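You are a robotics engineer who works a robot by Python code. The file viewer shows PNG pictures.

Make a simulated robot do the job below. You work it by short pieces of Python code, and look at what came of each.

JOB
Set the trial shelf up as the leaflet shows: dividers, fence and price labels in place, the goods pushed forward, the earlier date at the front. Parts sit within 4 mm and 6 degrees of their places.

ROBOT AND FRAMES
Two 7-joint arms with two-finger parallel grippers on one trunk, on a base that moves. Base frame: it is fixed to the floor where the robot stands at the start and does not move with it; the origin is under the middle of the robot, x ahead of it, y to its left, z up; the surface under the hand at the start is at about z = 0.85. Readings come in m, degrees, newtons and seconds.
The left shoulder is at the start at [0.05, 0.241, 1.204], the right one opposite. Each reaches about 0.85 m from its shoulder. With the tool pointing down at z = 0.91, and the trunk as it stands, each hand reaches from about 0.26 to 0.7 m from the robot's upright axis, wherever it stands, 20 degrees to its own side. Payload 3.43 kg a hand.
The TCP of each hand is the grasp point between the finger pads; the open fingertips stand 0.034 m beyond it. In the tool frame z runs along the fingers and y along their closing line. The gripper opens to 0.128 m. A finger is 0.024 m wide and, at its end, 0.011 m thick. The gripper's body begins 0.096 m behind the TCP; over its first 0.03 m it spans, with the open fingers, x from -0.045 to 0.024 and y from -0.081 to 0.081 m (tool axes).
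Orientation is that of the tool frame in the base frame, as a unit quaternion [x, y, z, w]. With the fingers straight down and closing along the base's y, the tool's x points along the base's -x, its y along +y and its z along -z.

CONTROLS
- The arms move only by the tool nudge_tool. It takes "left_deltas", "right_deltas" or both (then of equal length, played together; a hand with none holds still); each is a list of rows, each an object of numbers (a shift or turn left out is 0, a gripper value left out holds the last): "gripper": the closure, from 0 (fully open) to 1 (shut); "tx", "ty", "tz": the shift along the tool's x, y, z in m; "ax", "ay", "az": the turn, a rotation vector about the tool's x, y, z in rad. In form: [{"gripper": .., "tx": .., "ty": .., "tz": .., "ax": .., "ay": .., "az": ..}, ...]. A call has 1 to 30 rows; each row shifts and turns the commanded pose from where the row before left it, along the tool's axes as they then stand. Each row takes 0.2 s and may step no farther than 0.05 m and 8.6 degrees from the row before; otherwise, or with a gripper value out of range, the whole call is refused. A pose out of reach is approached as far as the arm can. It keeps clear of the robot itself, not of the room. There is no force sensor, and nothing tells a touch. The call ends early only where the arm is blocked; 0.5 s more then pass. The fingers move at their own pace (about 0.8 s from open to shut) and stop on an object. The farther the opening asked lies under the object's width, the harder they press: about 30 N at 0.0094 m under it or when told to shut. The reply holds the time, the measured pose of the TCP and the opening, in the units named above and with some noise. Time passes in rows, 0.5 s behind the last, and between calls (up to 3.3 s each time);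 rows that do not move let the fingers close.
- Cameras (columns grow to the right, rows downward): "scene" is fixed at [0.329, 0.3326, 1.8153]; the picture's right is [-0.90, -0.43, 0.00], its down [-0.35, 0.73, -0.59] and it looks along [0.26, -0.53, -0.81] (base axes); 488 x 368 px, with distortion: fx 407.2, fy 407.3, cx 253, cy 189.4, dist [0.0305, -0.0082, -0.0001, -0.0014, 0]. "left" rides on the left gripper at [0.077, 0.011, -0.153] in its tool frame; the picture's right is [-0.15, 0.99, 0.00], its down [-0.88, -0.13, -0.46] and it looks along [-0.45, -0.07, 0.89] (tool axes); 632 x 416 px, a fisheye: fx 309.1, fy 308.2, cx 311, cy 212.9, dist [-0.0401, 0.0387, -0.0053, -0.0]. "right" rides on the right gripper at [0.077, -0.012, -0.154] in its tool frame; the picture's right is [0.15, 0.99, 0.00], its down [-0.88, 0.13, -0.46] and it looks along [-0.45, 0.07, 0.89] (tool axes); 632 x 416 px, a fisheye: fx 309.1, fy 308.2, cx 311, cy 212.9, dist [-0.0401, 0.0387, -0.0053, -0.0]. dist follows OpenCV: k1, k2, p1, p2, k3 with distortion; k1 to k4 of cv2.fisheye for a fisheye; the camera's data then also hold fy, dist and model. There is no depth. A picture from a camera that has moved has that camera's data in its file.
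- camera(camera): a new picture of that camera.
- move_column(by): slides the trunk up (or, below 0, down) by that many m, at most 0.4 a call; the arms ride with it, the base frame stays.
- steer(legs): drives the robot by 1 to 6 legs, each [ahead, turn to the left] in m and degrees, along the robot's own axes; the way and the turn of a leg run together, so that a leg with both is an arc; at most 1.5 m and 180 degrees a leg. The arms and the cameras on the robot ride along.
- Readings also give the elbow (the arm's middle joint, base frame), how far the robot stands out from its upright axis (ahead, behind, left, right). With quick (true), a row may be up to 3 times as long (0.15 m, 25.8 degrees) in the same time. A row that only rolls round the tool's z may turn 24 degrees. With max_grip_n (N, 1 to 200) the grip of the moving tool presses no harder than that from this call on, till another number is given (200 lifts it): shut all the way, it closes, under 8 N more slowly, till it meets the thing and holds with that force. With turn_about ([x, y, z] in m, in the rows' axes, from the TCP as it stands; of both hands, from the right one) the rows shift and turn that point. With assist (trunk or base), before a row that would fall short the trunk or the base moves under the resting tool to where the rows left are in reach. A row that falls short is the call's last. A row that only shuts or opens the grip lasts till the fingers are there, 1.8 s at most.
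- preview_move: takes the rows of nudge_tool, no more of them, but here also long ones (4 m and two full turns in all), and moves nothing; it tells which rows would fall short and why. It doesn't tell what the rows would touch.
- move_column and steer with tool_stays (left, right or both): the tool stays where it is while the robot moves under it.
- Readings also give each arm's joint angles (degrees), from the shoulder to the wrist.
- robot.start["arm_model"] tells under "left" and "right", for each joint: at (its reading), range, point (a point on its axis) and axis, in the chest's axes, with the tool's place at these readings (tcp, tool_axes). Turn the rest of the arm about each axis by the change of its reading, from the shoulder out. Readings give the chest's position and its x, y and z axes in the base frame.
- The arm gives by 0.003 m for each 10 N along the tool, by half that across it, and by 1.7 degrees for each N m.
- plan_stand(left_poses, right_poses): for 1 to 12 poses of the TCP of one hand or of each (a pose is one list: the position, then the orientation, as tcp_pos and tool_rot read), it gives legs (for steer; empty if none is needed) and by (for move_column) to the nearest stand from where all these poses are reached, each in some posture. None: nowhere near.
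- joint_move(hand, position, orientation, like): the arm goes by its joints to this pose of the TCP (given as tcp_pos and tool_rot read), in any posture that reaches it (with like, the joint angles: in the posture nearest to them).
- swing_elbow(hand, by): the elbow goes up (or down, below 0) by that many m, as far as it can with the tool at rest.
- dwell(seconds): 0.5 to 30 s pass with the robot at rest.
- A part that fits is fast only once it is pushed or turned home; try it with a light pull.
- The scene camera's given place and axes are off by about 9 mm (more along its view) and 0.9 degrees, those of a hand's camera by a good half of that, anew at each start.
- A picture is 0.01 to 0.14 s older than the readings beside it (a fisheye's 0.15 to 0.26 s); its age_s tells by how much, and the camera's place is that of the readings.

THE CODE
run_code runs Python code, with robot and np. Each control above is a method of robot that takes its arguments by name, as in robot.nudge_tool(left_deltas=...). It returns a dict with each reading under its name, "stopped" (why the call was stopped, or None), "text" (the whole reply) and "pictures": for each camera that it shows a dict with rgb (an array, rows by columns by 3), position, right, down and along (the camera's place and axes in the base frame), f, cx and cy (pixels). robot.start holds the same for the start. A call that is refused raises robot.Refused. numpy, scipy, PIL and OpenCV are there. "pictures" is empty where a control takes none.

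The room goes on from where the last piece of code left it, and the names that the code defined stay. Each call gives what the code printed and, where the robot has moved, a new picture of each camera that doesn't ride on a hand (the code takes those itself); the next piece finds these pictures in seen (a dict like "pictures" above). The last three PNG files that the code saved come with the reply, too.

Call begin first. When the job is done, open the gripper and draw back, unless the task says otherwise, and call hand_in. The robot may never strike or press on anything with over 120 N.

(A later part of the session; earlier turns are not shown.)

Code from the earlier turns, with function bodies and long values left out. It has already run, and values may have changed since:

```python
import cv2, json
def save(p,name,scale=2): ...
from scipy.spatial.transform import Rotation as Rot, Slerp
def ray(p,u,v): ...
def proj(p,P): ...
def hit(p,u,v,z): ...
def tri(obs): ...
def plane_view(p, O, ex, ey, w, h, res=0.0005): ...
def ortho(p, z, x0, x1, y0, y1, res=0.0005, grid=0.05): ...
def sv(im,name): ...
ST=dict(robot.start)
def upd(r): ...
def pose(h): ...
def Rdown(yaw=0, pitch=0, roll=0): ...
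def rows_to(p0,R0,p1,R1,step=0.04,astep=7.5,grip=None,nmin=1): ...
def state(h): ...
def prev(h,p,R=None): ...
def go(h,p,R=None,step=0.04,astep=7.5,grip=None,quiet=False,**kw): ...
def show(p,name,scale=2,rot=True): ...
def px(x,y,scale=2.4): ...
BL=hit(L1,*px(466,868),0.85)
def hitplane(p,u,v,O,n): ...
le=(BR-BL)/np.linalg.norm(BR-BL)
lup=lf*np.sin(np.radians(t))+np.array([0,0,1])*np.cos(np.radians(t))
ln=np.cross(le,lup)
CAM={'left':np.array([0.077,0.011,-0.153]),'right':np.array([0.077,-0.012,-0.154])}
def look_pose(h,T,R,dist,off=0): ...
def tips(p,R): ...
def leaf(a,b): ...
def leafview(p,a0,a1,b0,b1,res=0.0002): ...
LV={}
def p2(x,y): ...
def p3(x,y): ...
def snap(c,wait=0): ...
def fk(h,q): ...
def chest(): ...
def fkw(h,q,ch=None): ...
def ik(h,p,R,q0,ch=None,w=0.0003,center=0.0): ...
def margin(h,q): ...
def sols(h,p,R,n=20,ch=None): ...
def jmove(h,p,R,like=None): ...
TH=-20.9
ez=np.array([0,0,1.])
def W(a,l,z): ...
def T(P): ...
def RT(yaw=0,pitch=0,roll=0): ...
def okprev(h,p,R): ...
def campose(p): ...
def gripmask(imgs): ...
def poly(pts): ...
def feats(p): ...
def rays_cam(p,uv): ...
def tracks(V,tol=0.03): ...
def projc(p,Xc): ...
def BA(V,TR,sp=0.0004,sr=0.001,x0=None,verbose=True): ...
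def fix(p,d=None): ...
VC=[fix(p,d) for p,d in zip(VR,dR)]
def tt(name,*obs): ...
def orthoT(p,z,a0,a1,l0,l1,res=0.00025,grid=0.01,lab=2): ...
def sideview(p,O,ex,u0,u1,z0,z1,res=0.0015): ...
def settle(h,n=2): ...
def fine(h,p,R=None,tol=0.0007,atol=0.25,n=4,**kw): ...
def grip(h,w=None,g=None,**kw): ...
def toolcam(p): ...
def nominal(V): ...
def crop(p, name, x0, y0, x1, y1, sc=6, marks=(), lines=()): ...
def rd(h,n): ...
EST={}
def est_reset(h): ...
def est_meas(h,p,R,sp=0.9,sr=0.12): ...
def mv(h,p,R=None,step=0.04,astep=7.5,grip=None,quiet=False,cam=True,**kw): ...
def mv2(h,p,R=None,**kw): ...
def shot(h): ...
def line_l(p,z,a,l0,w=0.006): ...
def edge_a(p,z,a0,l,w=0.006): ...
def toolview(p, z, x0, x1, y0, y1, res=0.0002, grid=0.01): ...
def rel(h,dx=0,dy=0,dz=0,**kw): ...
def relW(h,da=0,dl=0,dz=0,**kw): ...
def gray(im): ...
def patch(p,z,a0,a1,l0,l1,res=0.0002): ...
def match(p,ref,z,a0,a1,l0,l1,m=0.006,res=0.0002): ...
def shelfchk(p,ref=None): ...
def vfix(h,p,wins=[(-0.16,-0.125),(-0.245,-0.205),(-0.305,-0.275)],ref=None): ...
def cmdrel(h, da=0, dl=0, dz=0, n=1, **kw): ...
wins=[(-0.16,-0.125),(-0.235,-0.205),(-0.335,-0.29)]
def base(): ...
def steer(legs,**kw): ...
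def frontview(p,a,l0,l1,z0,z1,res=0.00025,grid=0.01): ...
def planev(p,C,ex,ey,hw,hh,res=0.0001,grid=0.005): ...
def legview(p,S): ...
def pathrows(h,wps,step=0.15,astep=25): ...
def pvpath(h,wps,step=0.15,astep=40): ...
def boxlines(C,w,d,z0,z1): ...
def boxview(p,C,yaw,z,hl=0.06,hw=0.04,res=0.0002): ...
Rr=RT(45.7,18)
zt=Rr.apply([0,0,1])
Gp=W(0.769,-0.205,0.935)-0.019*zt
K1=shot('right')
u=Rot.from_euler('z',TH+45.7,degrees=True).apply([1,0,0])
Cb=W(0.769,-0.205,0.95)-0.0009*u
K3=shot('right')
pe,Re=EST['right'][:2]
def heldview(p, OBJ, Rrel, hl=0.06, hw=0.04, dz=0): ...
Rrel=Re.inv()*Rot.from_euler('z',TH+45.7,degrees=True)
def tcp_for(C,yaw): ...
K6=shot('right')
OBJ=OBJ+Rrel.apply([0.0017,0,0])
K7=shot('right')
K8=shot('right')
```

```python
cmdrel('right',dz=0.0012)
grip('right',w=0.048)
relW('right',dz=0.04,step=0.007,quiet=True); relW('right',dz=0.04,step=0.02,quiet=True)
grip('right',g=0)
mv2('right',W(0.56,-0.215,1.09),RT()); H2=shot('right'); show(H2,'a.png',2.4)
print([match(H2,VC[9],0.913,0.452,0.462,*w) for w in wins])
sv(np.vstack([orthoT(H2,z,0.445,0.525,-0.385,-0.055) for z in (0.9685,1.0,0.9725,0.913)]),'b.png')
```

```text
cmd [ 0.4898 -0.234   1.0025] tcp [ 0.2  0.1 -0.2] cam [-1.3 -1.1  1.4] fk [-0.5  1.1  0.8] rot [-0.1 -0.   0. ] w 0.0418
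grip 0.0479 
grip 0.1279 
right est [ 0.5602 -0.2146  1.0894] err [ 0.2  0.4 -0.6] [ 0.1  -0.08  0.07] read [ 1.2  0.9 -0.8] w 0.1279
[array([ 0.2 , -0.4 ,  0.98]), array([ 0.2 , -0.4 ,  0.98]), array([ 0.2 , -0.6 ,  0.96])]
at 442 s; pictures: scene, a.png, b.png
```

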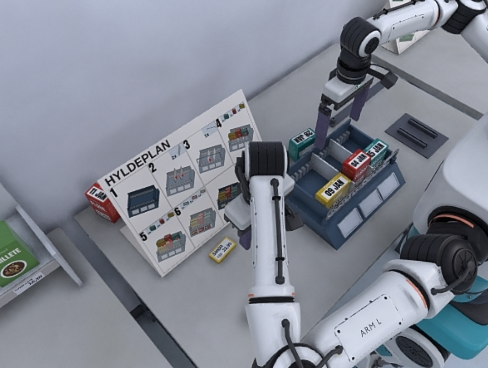

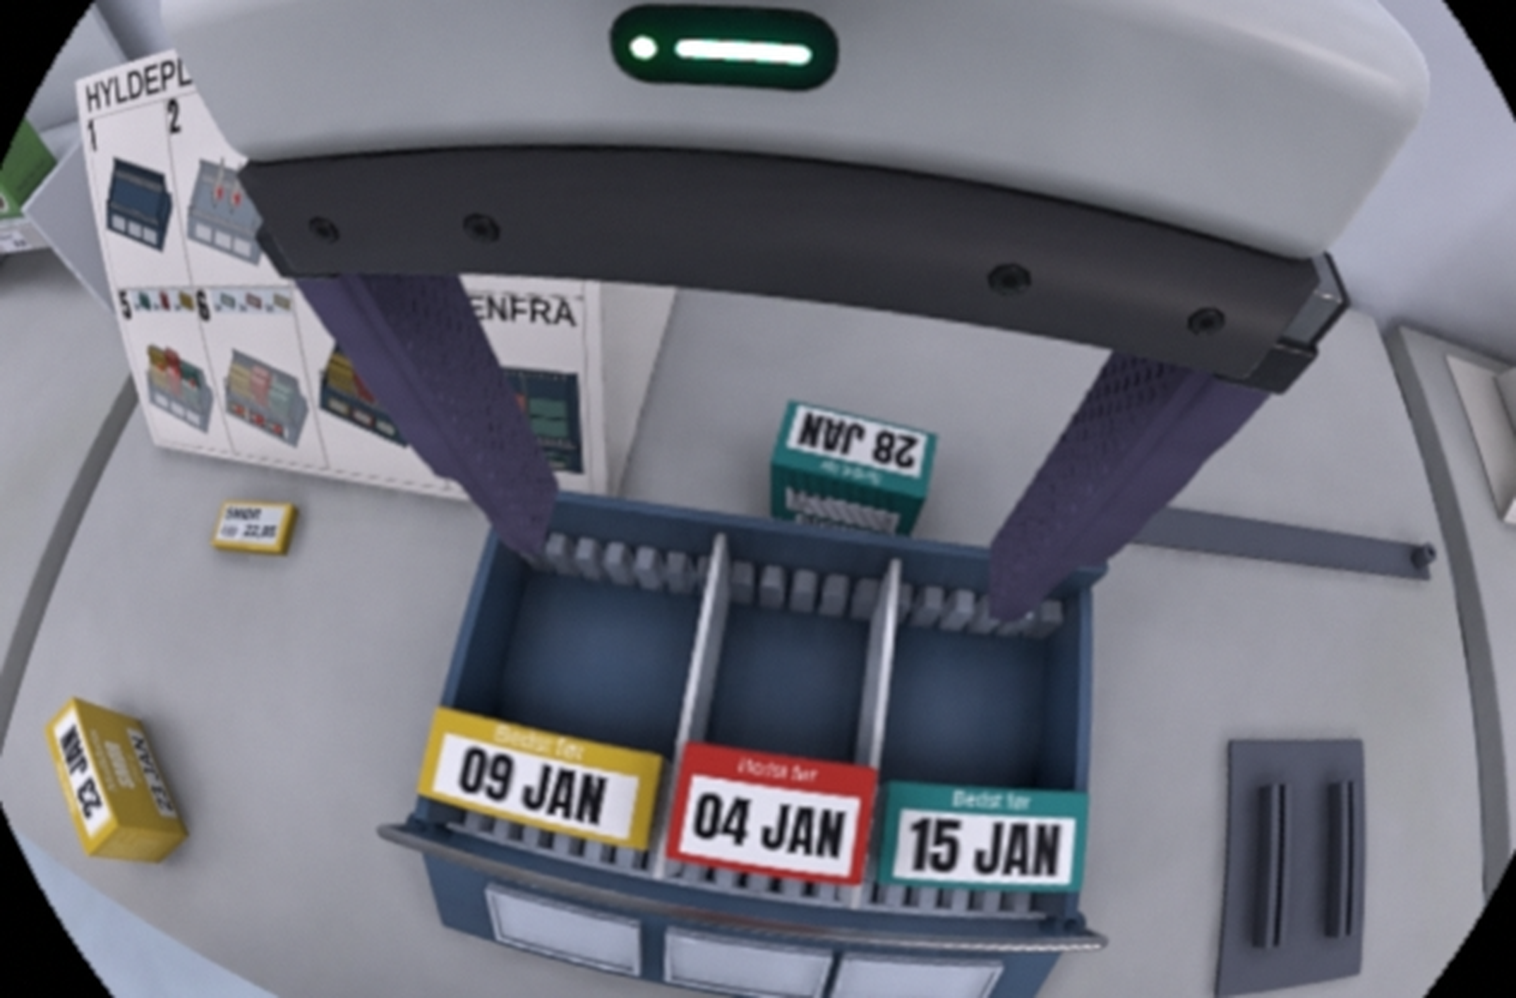

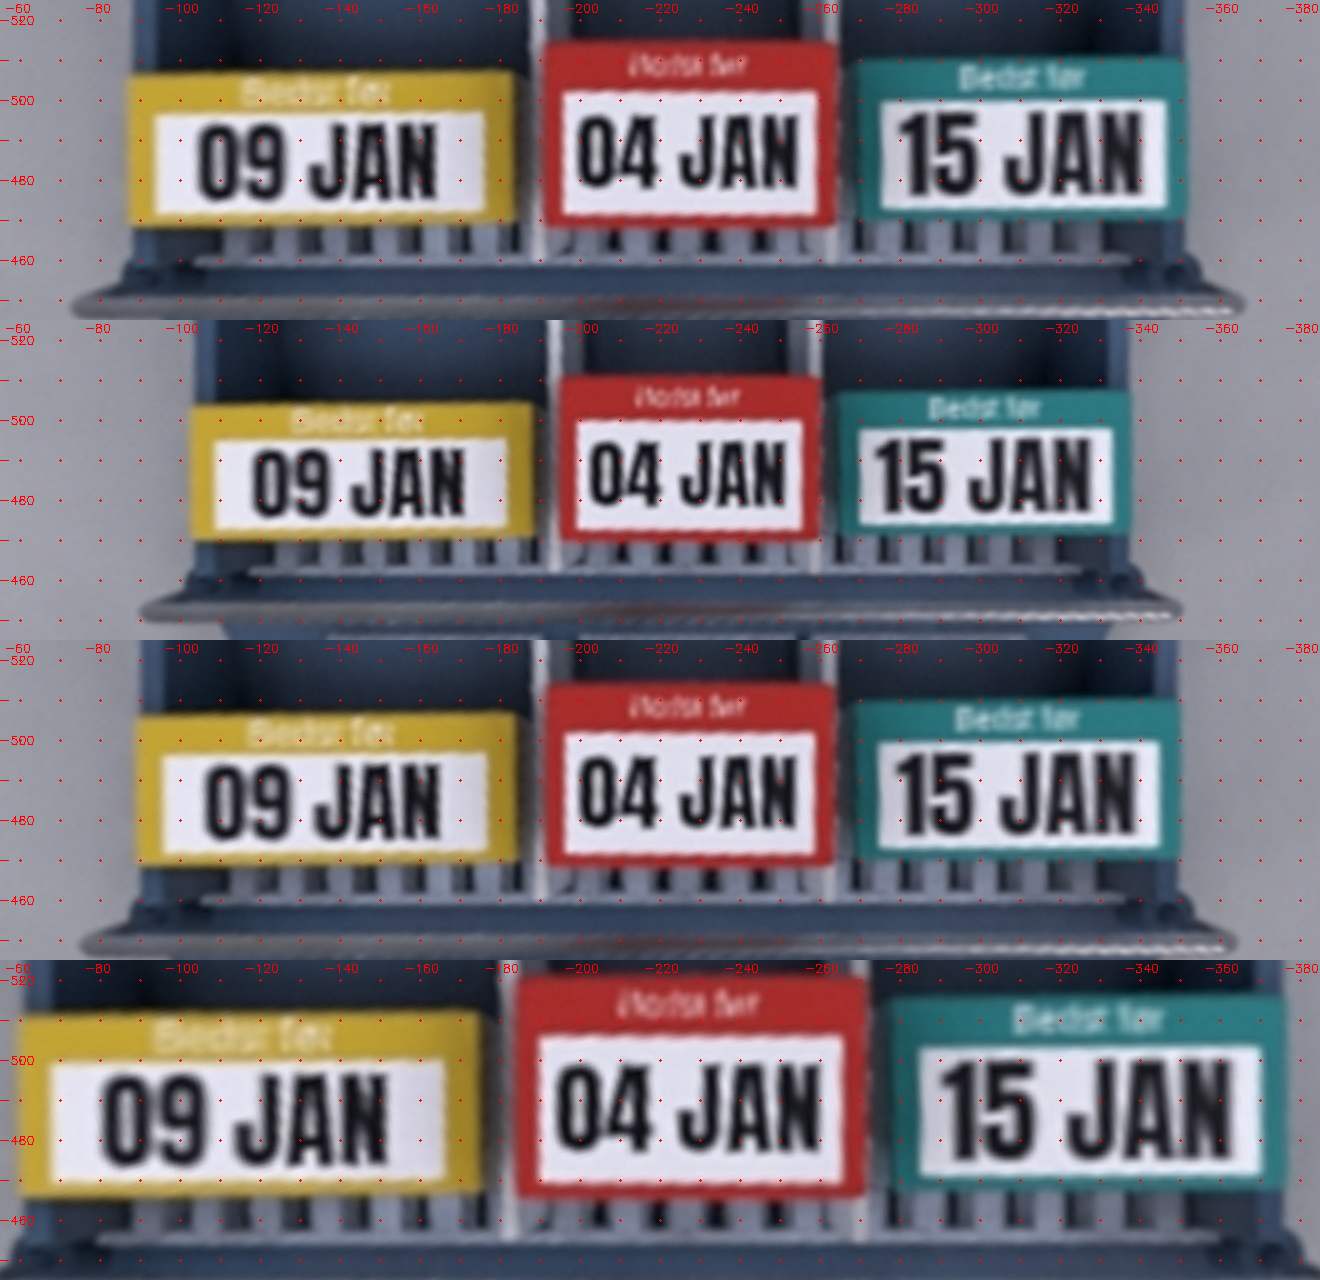

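```python
im=plane_view(LV['lo2'],leaf(0.3,0.10),le,-lup,0.11,0.09,0.00008).astype(float)
import scipy.ndimage as ndi
def prof(x0,x1): return im[:,x0:x1].mean(1)
def cross(y,a,b):
    s=y[a:b]; h=(s[:4].mean()+s[-4:].mean())/2; i=np.where(np.diff(np.sign(s-h))!=0)[0]; return a+i[0]+(h-s[i[0]])/(s[i[0]+1]-s[i[0]])
def peak(y,a,b,sg=1):
    s=sg*y[a:b]; s=np.clip(s-(s.min()+0.5*(s.max()-s.min())),0,None); return a+(s@np.arange(len(s)))/s.sum()
for nm,x0,x1,ch,e0,j,e1,d in [('yel',260,500,0,398,550,705,38),('red',630,800,0,363,528,697,42),('teal',920,1130,1,373,532,693,40)]:
    P=prof(x0,x1); y=P[:,ch]; g=P.mean(1)
    rt=peak(g,175,230); fe=peak(g,755,800); back=cross(g,125,178); J=peak(y,j-25,j+25,-1)
    s=(0.5997-0.4517)*1000/(fe-rt); A=lambda v: 451.7+(fe-v)*s
    E0=cross(y,e0-25,e0+25); E1=cross(y,e1-22,e1+14)
    print(nm,'scale',1/s,'back',A(back),'rear edge',A(E0),'joint',A(J),'front edge',A(E1),'front teeth',A(peak(g,712,752)),'touching: joint',467.5+d,'rear',467.5+2*d)
```

```text
yel scale 3.8401973325709036 back 612.0398657159623 rear edge 547.4563934456769 joint 508.54221699773086 front edge 470.5481758078849 front teeth 459.482966594855 touching: joint 505.5 rear 543.5
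red scale 3.8413828900321594 back 611.9674250785052 rear edge 555.4895948308608 joint 513.1065496383793 front edge 470.59288148905705 front teeth 458.63429004488194 touching: joint 509.5 rear 551.5
teal scale 3.8474035578471044 back 612.002338017658 rear edge 551.0741250398241 joint 511.4335320062921 front edge 471.5770389520239 front teeth 456.5361042634532 touching: joint 507.5 rear 547.5
at 442 s; pictures: none, as the robot has not moved
```

```python
mv('right',W(0.55,-0.52,1.1),RT(0,5),quiet=True)
ok=pvpath('left',[(W(.396,.184,1.03),RT(54)),(W(.396,.184,.93),RT(54)),(W(.396,.184,1.08),RT(54)),(W(.5,0.03,1.09),RT(-20)),(W(.543,-.136,1.09),RT(-90)),(W(.543,-.136,.98),RT(-90))])
if ok:
    grip('left',w=0.066)
    mv2('left',W(.396,.184,1.02),RT(54),step=0.03)
    mv2('left',W(.396,.184,0.962),RT(54),step=0.02); K2=shot('left'); print(ST['left_joint angles'])
    sv(toolview(K2,0.962-0.9185,-0.07,0.07,-0.04,0.04),'a.png')
```

```text
[2, 3, 5, 7, 9, 10] every row is in reach
grip 0.0659 
left est [0.3961 0.1838 1.0198] err [ 0.1 -0.2 -0.2] [ 0.01 -0.1  -0.03] read [ 0.5 -0.2 -0.6] w 0.0659
left est [0.3957 0.184  0.9619] err [-0.3  0.  -0.1] [0.05 0.   0.02] read [-0.   0.4 -0.3] w 0.0659
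[111.8, 104.9, -108.2, 137.1, 88.3, -96.1, 86.2]
at 451 s; pictures: scene, a.png
```

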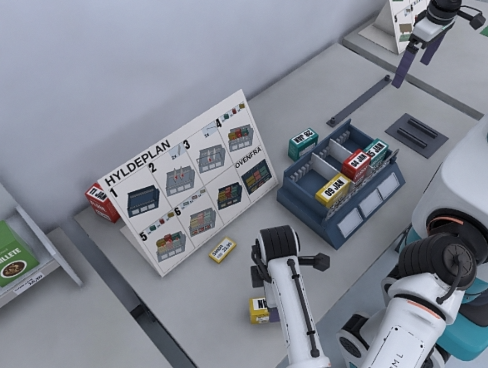

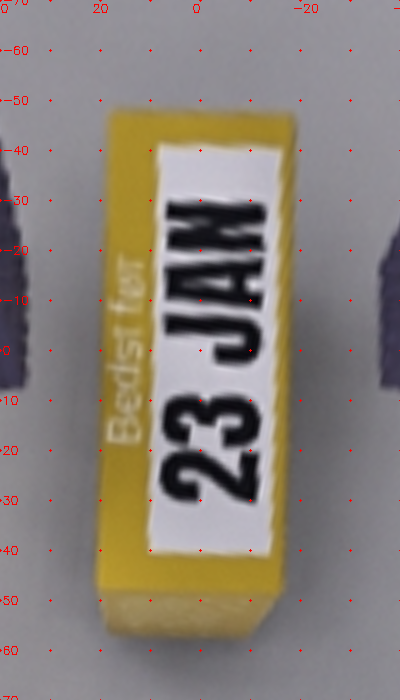

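```python
p,R=EST['left'][:2]; p=p+R.apply([0.0003,0.00085,0]); mv('left',p,RT(52.5),quiet=True)
p[2]=0.9305; mv('left',p,RT(52.5),step=0.012)
grip('left',g=1,max_grip_n=15); K3=shot('left')
relW('left',dz=0.02,step=0.007,quiet=True); relW('left',dz=0.13,step=0.025,quiet=True)
mv('left',W(.5,0.03,1.085),RT(-20),step=0.025,astep=6,quiet=True)
mv2('left',W(.544,-.1362,1.085),RT(-90),step=0.025,astep=6)
mv2('left',W(.544,-.1362,1.056),RT(-90),step=0.01); K6=shot('left'); print(ST['left_joint angles'])
sv(np.hstack([toolview(K,0.012,-0.07,0.07,-0.04,0.04) for K in (K3,K6)]),'a.png'); 
sv(np.vstack([orthoT(K6,0.9515,0.49,0.61,-0.20,-0.05,0.0002),orthoT(K6,0.9685,0.44,0.53,-0.20,-0.05,0.0002)]),'b.png')
```

```text
left est [0.3948 0.1843 0.9313] err [0.  0.1 0.8] [ 0.08 -0.02  0.  ] read [-0.3 -0.3  1.5] w 0.0659
grip 0.0378 
left est [ 0.544  -0.1358  1.0849] err [-0.   0.4 -0.1] [-0.05 -0.12  0.  ] read [-0.   0.5 -1.5] w 0.0378
left est [ 0.5436 -0.1356  1.0563] err [-0.4  0.6  0.3] [-0.01 -0.04 -0.01] read [-0.6  1.7  0. ] w 0.0378
[104.7, 28.1, -90.4, 106.9, 104.2, -92.4, -11.8]
at 469 s; pictures: scene, a.png, b.png
```

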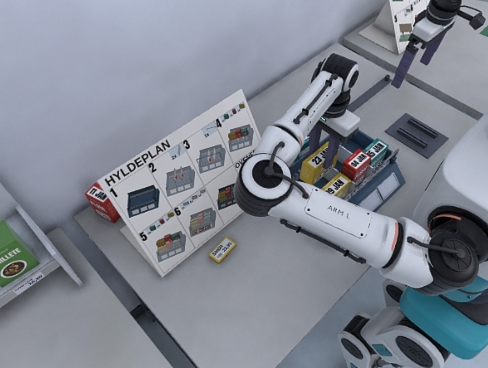

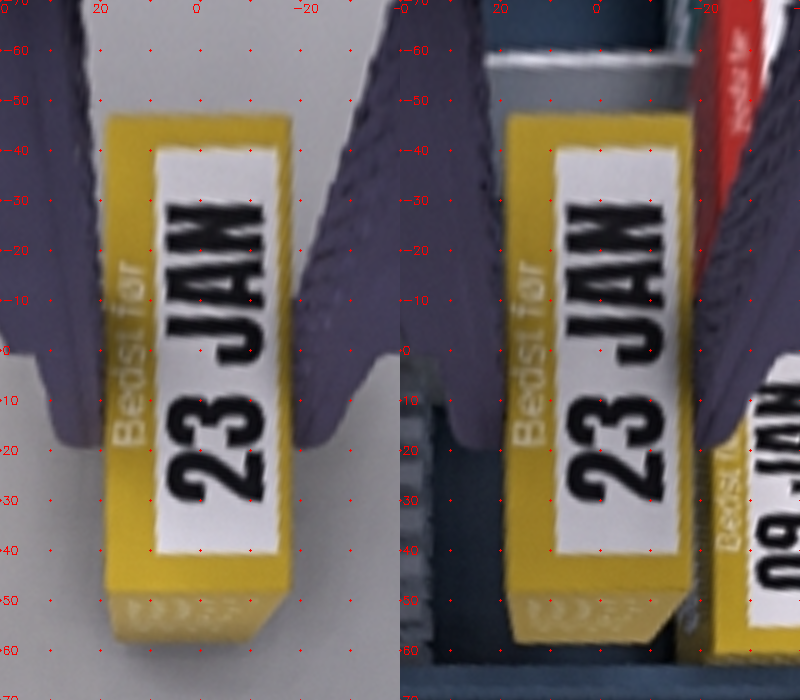

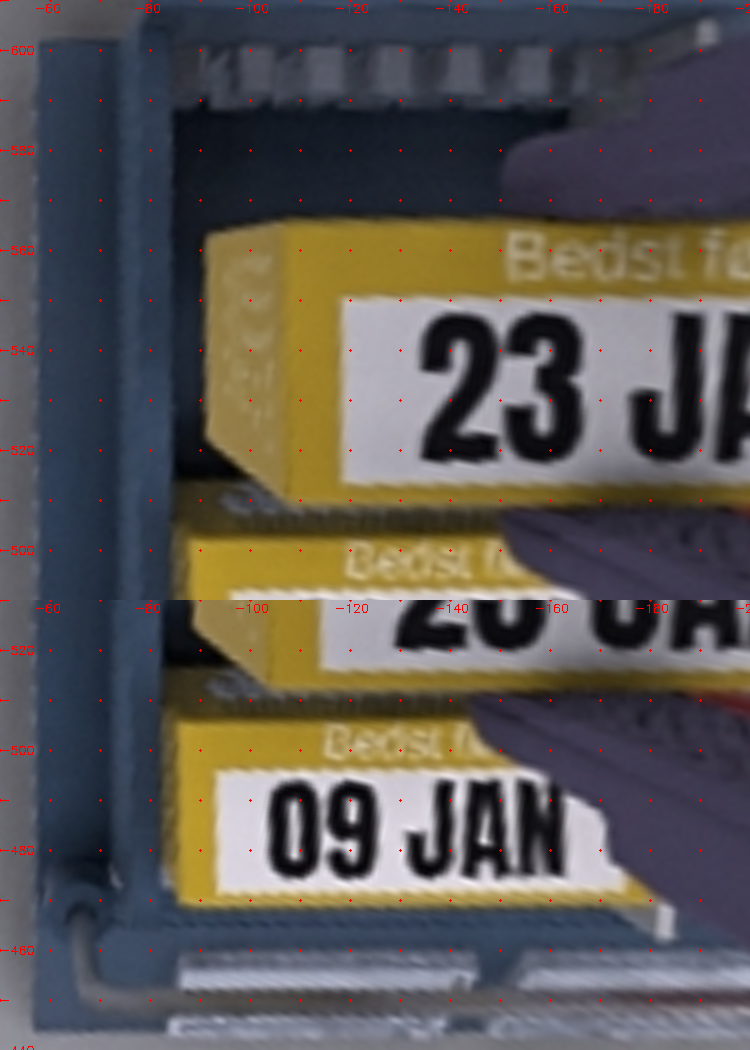

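```python
mv('left',W(.544,-.1351,1.02),RT(-90),step=0.008)
mv('left',W(.544,-.1351,0.985),RT(-90),step=0.008)
cmdrel('left',dz=-0.004,n=2); cmdrel('left',dz=-0.0015,n=2)
grip('left',w=0.043)
relW('left',dz=0.035,step=0.007,quiet=True); relW('left',dz=0.05,step=0.02,quiet=True)
grip('left',w=0.04)
mv2('left',W(.579,-.1358,1.06),RT(0)); K9=shot('left'); print(ST['left_joint angles'])
sv(orthoT(K9,0.9685,0.45,0.62,-0.28,-0.07,0.0002),'a.png'); show(K9,'b.png',2)
```

```text
left est [ 0.5438 -0.1353  1.0195] err [-0.2 -0.2 -0.5] [-0.01 -0.06 -0.02] read [ 0.1 -1.3 -0.2] w 0.0378
left est [ 0.5438 -0.1353  0.9851] err [-0.2 -0.2  0.1] [-0.04 -0.02 -0.06] read [ 0.2 -0.7  1.4] w 0.0378
cmd [ 0.5438 -0.1353  0.9811] tcp [-0.2 -1.1  0.2] cam [-0.5 -0.5  1. ] fk [ 0.3 -0.2  1. ] rot [-0.1 -0.1  0. ] w 0.0378
cmd [ 0.5438 -0.1353  0.9796] tcp [-0.1 -1.1  1.6] cam [-0.4 -0.5  2.5] fk [-0.4 -0.6  2. ] rot [-0.1  0.1  0. ] w 0.0378
grip 0.0429 
grip 0.0398 
left est [ 0.579  -0.1357  1.0602] err [-0.   0.1  0.2] [-0.09 -0.01 -0.09] read [-0.3 -0.8  0.3] w 0.0398
[110.1, 25.7, -98.3, 98.8, 107.9, -87.8, 70.6]
at 486 s; pictures: scene, a.png, b.png
```

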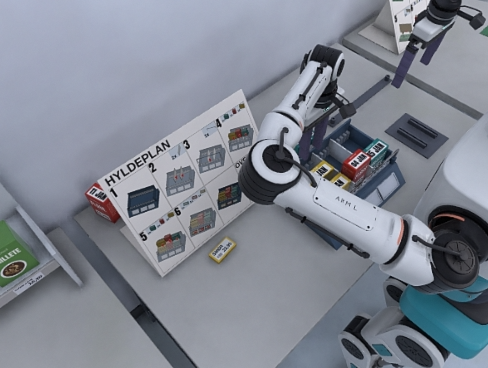

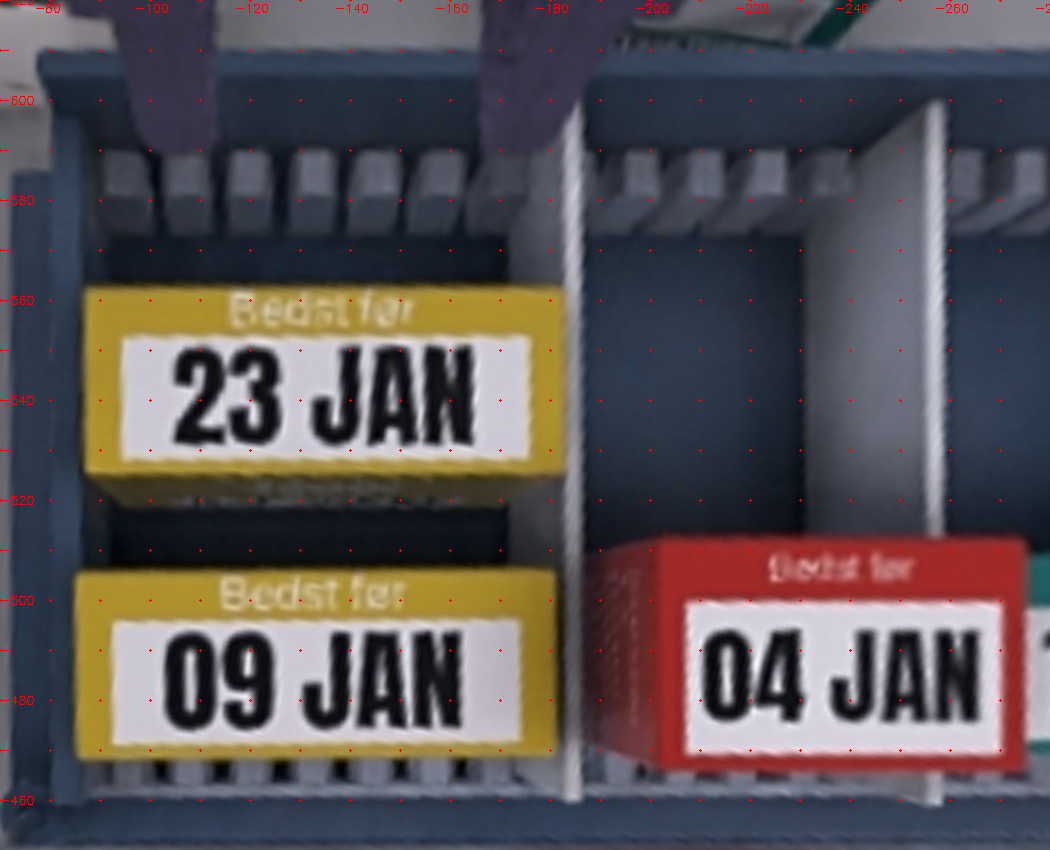

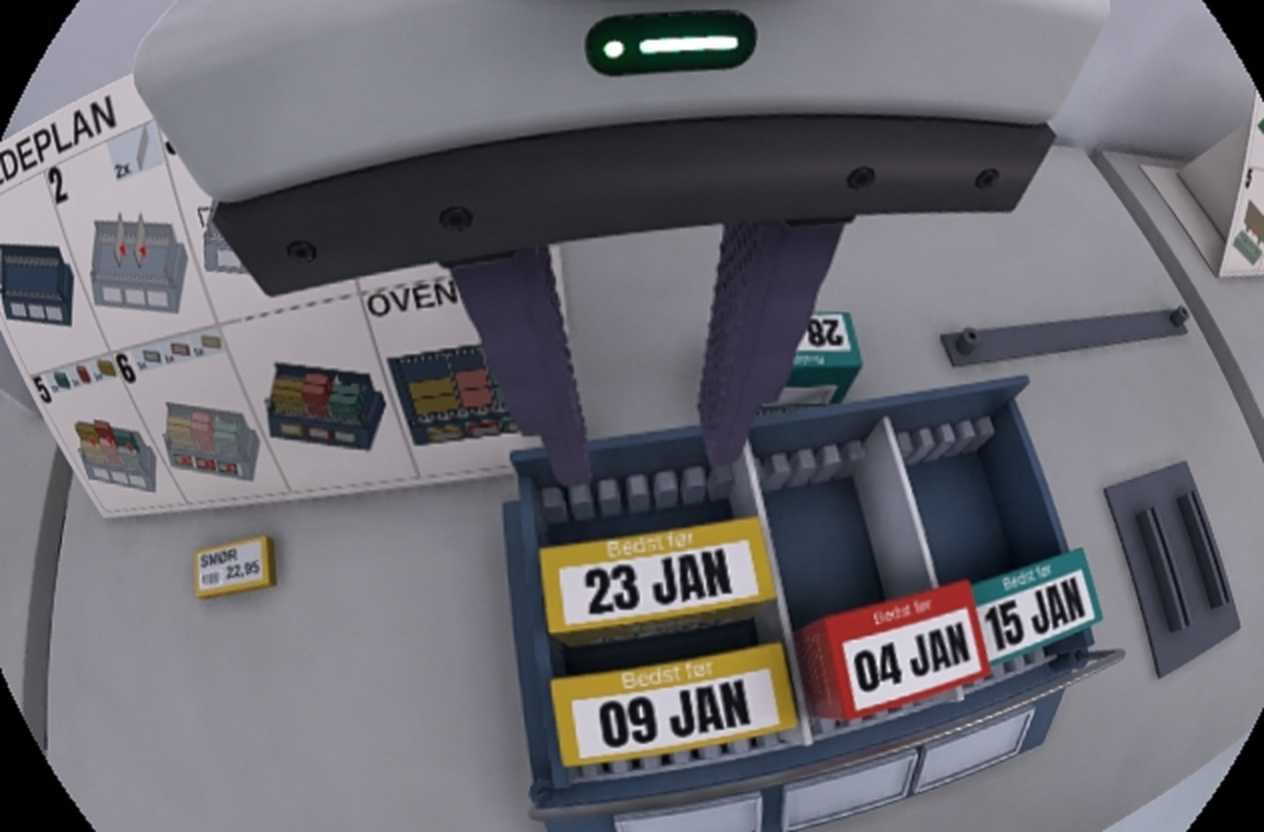

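```python
mv('left',W(.5785,-.1355,1.005),RT(0),step=0.012)
mv('left',W(.5785,-.1355,0.952),RT(0),step=0.008); K10=shot('left')
cmdrel('left',da=-0.012,n=8); K11=shot('left')
cmdrel('left',da=-0.009,n=6); K12=shot('left')
sv(np.hstack([orthoT(K,0.9685,0.45,0.62,-0.19,-0.08,0.0002) for K in (K10,K11,K12)]),'a.png')
```

```text
left est [ 0.5785 -0.1358  1.0051] err [-0.  -0.3  0.1] [-0.11 -0.01  0.29] read [ 0.2 -0.1  0.7] w 0.0398
left est [ 0.5781 -0.1359  0.9527] err [-0.4 -0.4  0.7] [-0.06  0.03 -0.09] read [-1.  -0.8  1.5] w 0.0398
cmd [ 0.5661 -0.1359  0.9527] tcp [-0.5  1.   0.1] cam [-0.   0.8  0.7] fk [-1.8  0.5  1.2] rot [-0.  -0.  -0.1] w 0.0397
cmd [ 0.5571 -0.1359  0.9527] tcp [ 1.9  1.4 -0.1] cam [ 0.1  1.7 -0.7] fk [-0.6  0.6  0.8] rot [-0.   0.1  0. ] w 0.0398
at 494 s; pictures: scene, a.png
```

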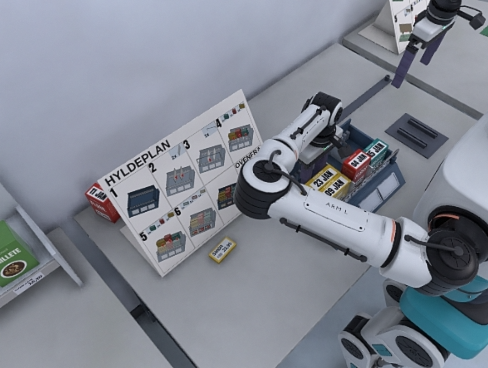

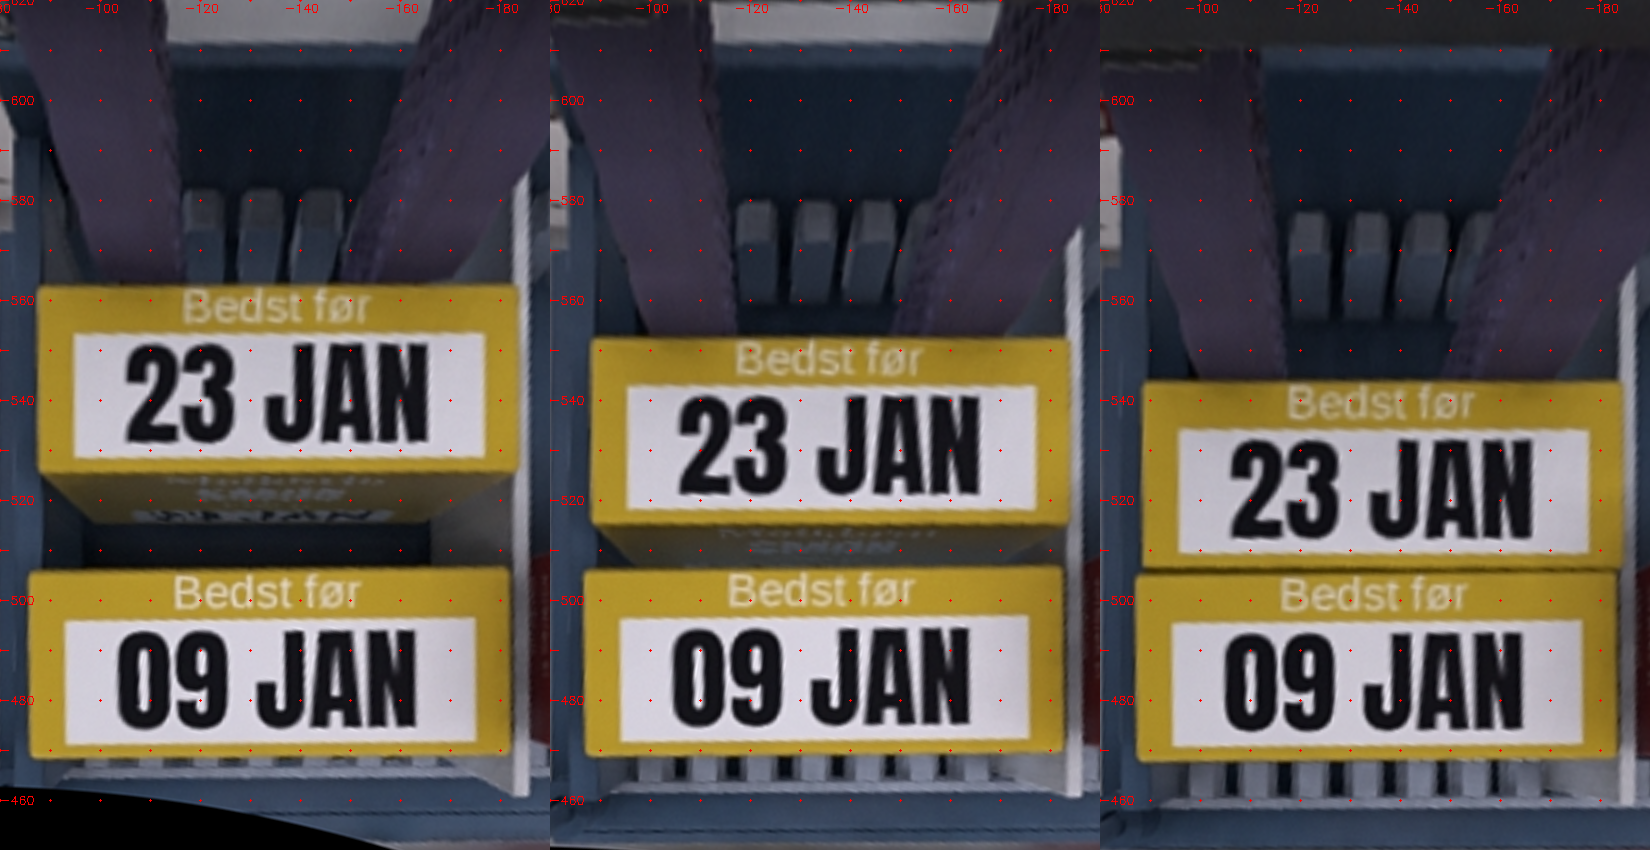

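```python
cmdrel('left',da=0.008,n=3)
relW('left',dz=0.06,step=0.012,quiet=True); relW('left',dz=0.06,step=0.03,quiet=True)
grip('left',g=0)
mv('left',W(0.58,0.02,1.09),RT(-15,30),quiet=True)
R=RT(-15,50); p=look_pose('left',leaf(.355,.062),R,0.245,0); cl=[round(float((q-BL)@ln),3) for q in tips(p,R)]; print(T(p),cl,T(np.array(tips(p,R))),T(p+R.apply(CAM['left'])))
OV=[]
if min(cl)>0.018 and okprev('left',p,R):
    mv2('left',p,R,step=0.02)
    for d in [(0,0),(0.0013,0.0016),(0.0014,-0.003),(-0.0016,0.001)]:
        if d!=(0,0): relW('left',dl=d[0],dz=d[1],quiet=True)
        OV.append(shot('left'))
    sv(leafview(OV[0],0.29,0.42,0.0,0.11,0.00009),'a.png')
```

```text
cmd [ 0.5651 -0.1359  0.9527] tcp [0.8 2.  0.1] cam [ 1.1  0.  -1.2] fk [-0.8  1.1  0.4] rot [-0.  -0.  -0.1] w 0.0398
grip 0.1283 
[ 0.6715 -0.051   1.0243] [0.052, 0.019, 0.058, 0.025] [[ 0.6847 -0.1322  1.0117]
 [ 0.7235  0.0127  1.0117]
 [ 0.6698 -0.1282  0.9933]
 [ 0.7086  0.0167  0.9933]] [0.5134 0.0027 1.0637]
left est [ 0.6718 -0.0513  1.0241] err [ 0.3 -0.3 -0.2] [ 0.02 -0.01  0.05] read [ 0.1  0.5 -0.3] w 0.1283
at 509 s; pictures: scene, a.png
```

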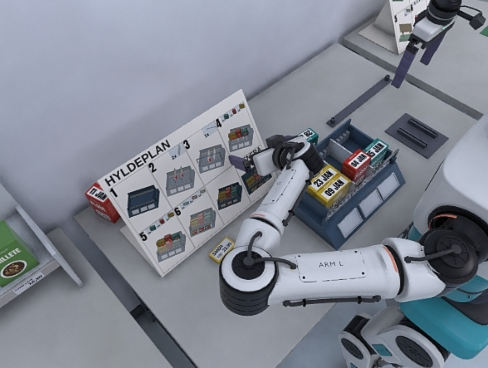

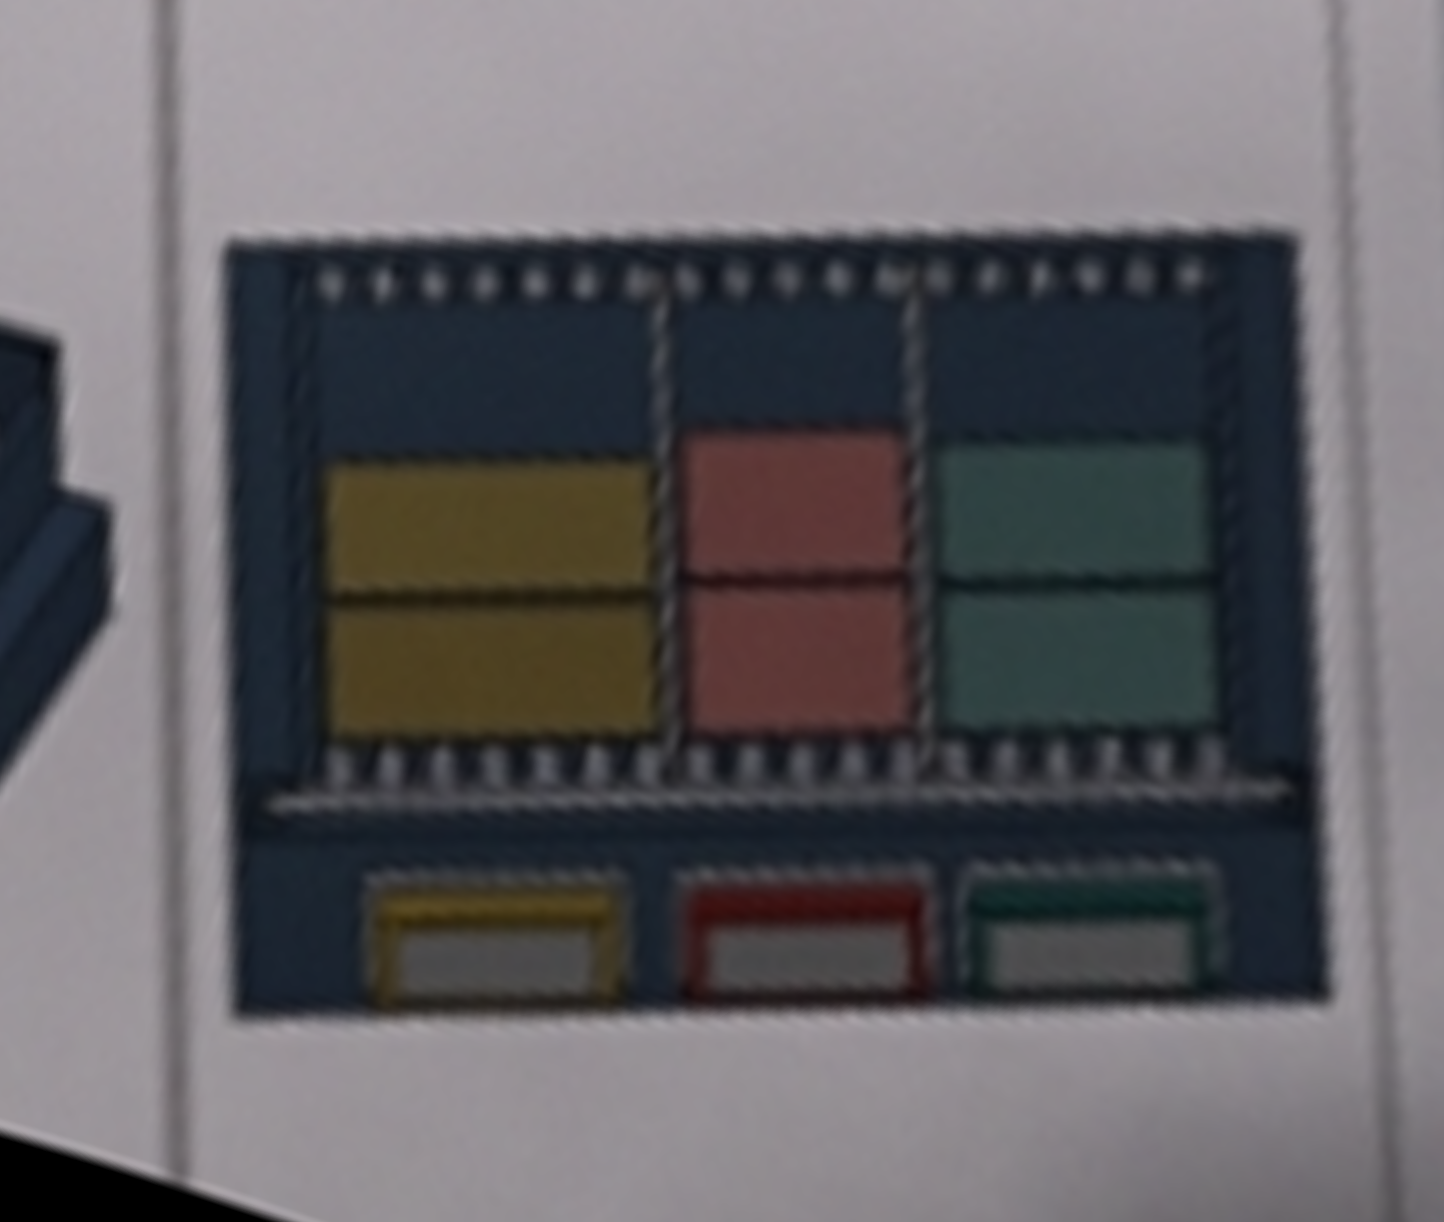

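```python
ims=[leafview(p,0.29,0.42,0.0,0.11,0.00009).astype(np.float32) for p in OV]
acc=ims[0].copy()
for im in ims[1:]:
    Hh=np.eye(3,dtype=np.float32); mk=np.zeros(im.shape[:2],np.uint8); mk[180:1070,180:1380]=255
    _,Hh=cv2.findTransformECC(ims[0].mean(2),im.mean(2),Hh,cv2.MOTION_HOMOGRAPHY,(3,100,1e-6),mk,5)
    acc+=cv2.warpPerspective(im,Hh,(im.shape[1],im.shape[0]),flags=cv2.INTER_CUBIC|cv2.WARP_INVERSE_MAP)
acc/=len(ims); g=acc.mean(2)
def fitline(pts): return np.polyfit(pts[:,0],pts[:,1],1)
top=fitline(np.array([[x,cross(g[:,x-10:x+10].mean(1),205,262)] for x in range(300,1250,50)]))
bot=fitline(np.array([[x,cross(g[:,x-10:x+10].mean(1),985,1045)] for x in [260,280,300,320,340,650,1250,1270,1290]]))
lef=fitline(np.array([[y,cross(g[y-10:y+10].mean(0),200,260)] for y in range(300,980,50)]))
rig=fitline(np.array([[y,cross(g[y-10:y+10].mean(0),1272,1360)] for y in range(300,980,50)]))
def inter(h,v): y=(h[0]*v[1]+h[1])/(1-h[0]*v[0]); return [v[0]*y+v[1],y]
src=np.float32([inter(top,lef),inter(top,rig),inter(bot,rig),inter(bot,lef)]); print(src)
def dd(a,l): return [(-0.055-l)/0.00025,(0.62-a)/0.00025]
o=0.0004
dst=np.float32([dd(.611+o,-.0603+o),dd(.611+o,-.3768-o),dd(.3932-o,-.3768-o),dd(.3932-o,-.0603+o)])
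rec=cv2.warpPerspective(acc,cv2.getPerspectiveTransform(src,dst),(1320,950),flags=cv2.INTER_CUBIC)
A=lambda v:620-v*0.25; V=lambda a:int((620-a)*4); Lf=lambda u:-55-u*.25; U=lambda l:int((-55-l)*4)
for nm,l0,l1,ch,d in [('yel',-100,-175,0,37.8),('red',-202,-252,0,41.8),('teal',-278,-342,1,40)]:
    P=rec[:,U(l0):U(l1)].mean(1); y=P[:,ch]; gg=P.mean(1); j=469.5+d
    print(nm,'rear teeth %.1f fence %.1f'%(A(peak(gg,V(607),V(592))),A(peak(gg,V(455),V(445)))),'rear edge %.1f joint %.1f front edge %.1f'%(A(cross(y,V(j+d+7),V(j+d-6))),A(peak(y,V(j+6),V(j-6),-1)),A(cross(y,V(476),V(466.5)))),'touching joint',467.5+d)
out=np.clip(rec*2,0,255).astype(np.uint8)
for a in range(400,620,10):
    for l in range(-60,-380,-10): cv2.circle(out,(U(l),V(a)),1,(255,0,0),-1)
    cv2.putText(out,str(a),(0,V(a)+4),0,0.4,(255,0,0),1)
for l in range(-60,-380,-20): cv2.putText(out,str(l),(U(l)-16,12),0,0.4,(255,0,0),1)
sv(out,'a.png')
```

```text
[[ 221.8524  242.2836]
 [1293.2621  230.061 ]
 [1331.6116 1001.5856]
 [ 231.5002 1019.0521]]
yel rear teeth 598.8 fence 452.5 rear edge 546.6 joint 508.7 front edge 471.2 touching joint 505.3
red rear teeth 598.7 fence 452.5 rear edge 554.2 joint 512.7 front edge 471.1 touching joint 509.3
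teal rear teeth 598.6 fence 452.5 rear edge 549.8 joint 510.7 front edge 471.3 touching joint 507.5
at 509 s; pictures: a.png
```

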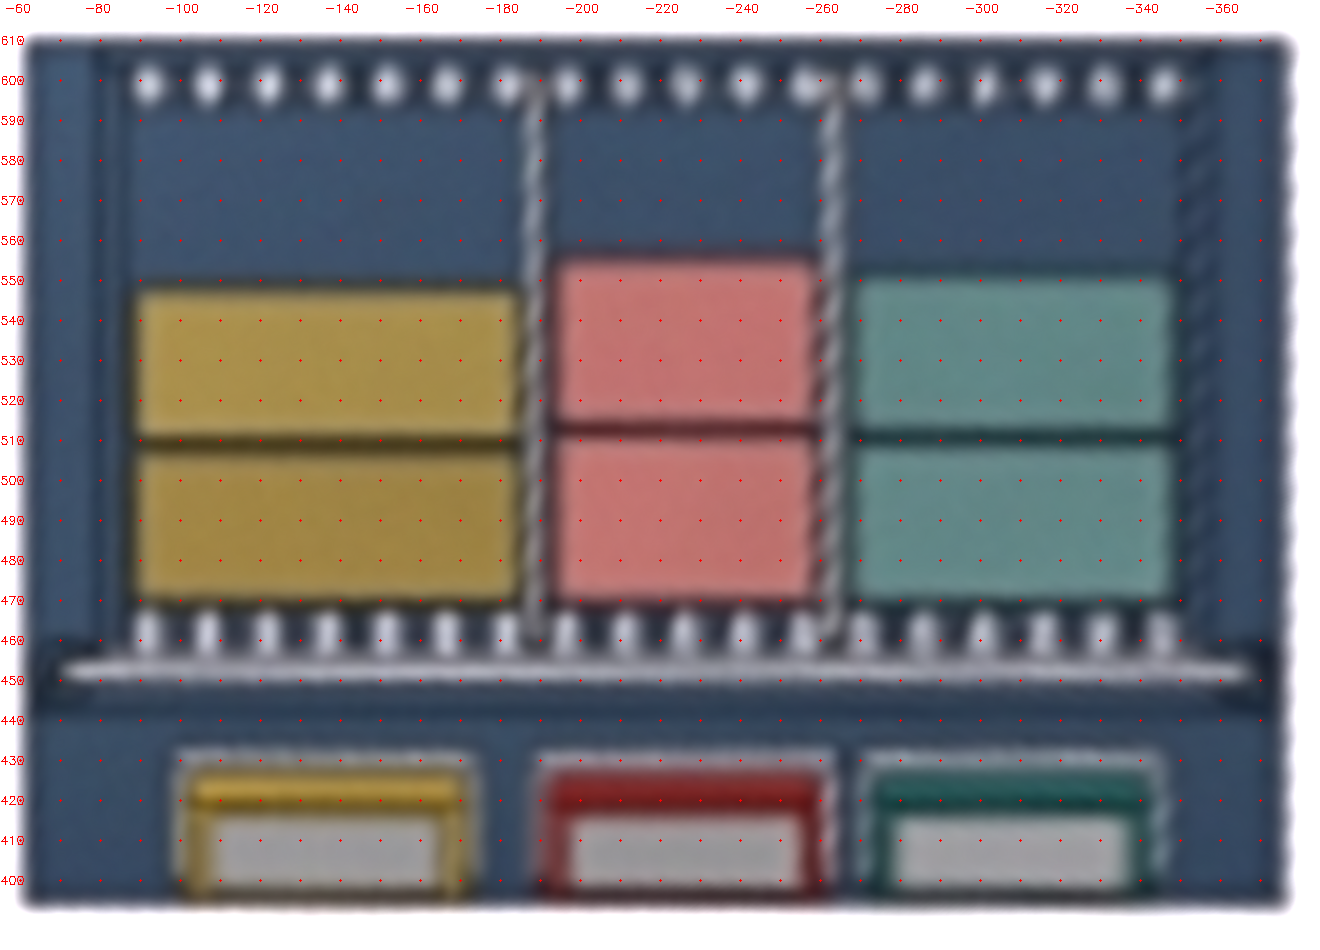

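```python
mv('left',W(0.58,0.0,1.09),RT(-10,30),quiet=True)
grip('left',w=0.112)
mv('left',W(.529,-.136,1.08),RT(0),quiet=True)
mv2('left',W(.529,-.136,1.04),RT(0),step=0.015); K1=shot('left')
mv2('left',W(.529,-.136,1.01),RT(0),step=0.01); K2=shot('left')
print([match(K2,VC[9],0.913,0.452,0.462,*w) for w in [(-0.16,-0.1)]])
sv(np.hstack([orthoT(K,0.9685,0.45,0.58,-0.21,-0.07,0.0002) for K in (K1,K2)]),'a.png')
```

```text
grip 0.1127 
left est [ 0.5287 -0.136   1.0403] err [-0.3  0.   0.3] [ 0.04 -0.12 -0.08] read [-0.5  0.1  0.8] w 0.1127
left est [ 0.5288 -0.1361  1.0098] err [-0.2 -0.1 -0.2] [-0.04  0.05  0.11] read [-0.8  0.6 -1.1] w 0.1127
[array([-0.6 ,  1.6 ,  0.92])]
at 519 s; pictures: scene, a.png
```

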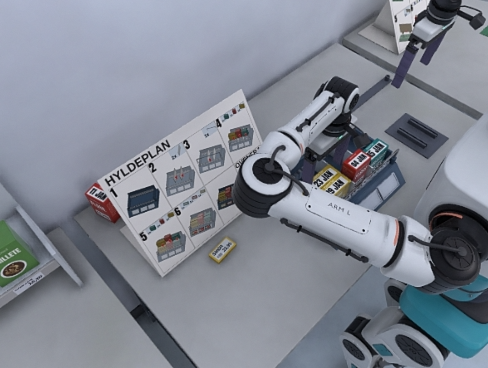

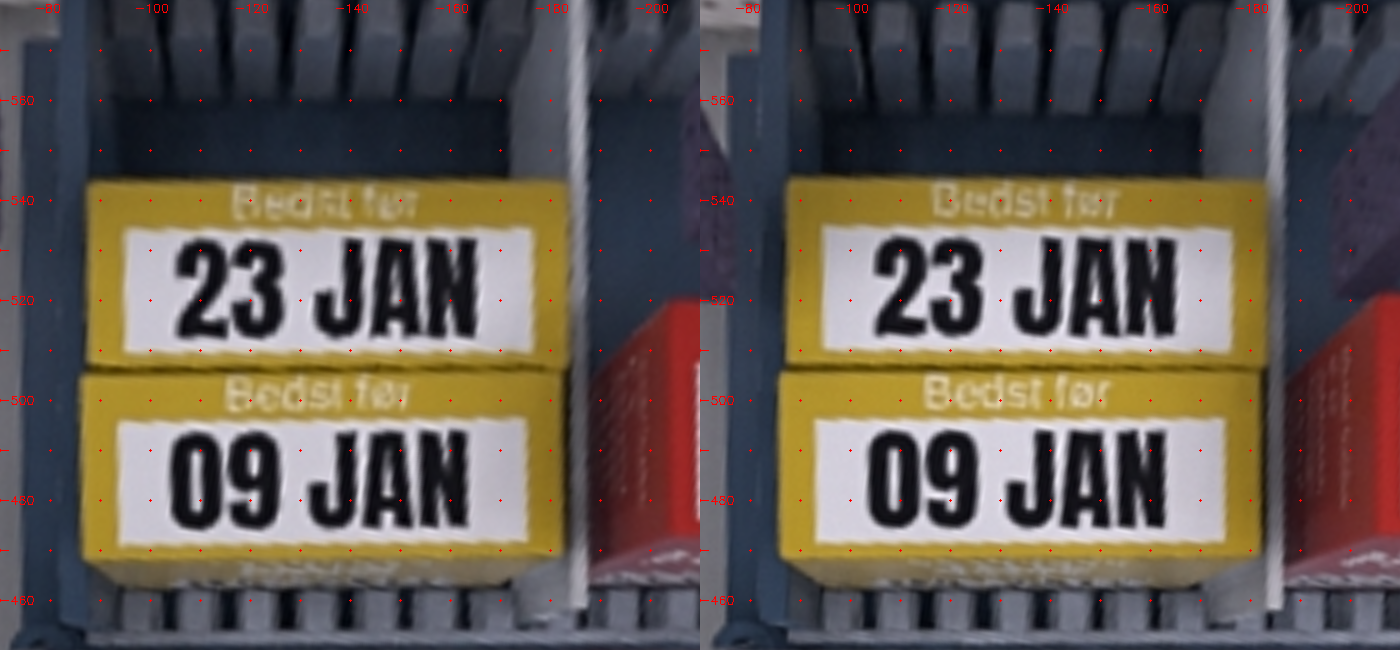

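```python
mv('left',W(.528,-.1353,0.9975),RT(0),step=0.004)
grip('left',g=1,max_grip_n=10); K3=shot('left')
if ST['left_grip_width']>0.092:
    cmdrel('left',da=0.0016,dz=0.0003,n=3)
K4=shot('left')
grip('left',w=0.108)
relW('left',dz=0.03,step=0.007,quiet=True); relW('left',dz=0.03,step=0.015); K5=shot('left')
sv(np.hstack([orthoT(K,0.9685,0.45,0.58,-0.19,-0.08,0.0002) for K in (K3,K4,K5)]),'a.png')
```

```text
left est [ 0.5285 -0.1353  0.9975] err [ 0.5  0.  -0. ] [-0.04  0.04  0.12] read [ 1.6  0.6 -0.5] w 0.1127
grip 0.0971 
cmd [ 0.5301 -0.1353  0.9978] tcp [-0.2  0.1 -0.5] cam [-0.7 -1.1 -0.5] fk [-1.  -0.3  0.6] rot [-0.   0.1 -0.3] w 0.0971
grip 0.108 
left est [ 0.5305 -0.1353  1.0583] err [ 0.3 -0.3 -0.1] [ 0.03  0.01 -0.01] read [ 0.1 -0.3  0.6] w 0.108
at 527 s; pictures: scene, a.png
```

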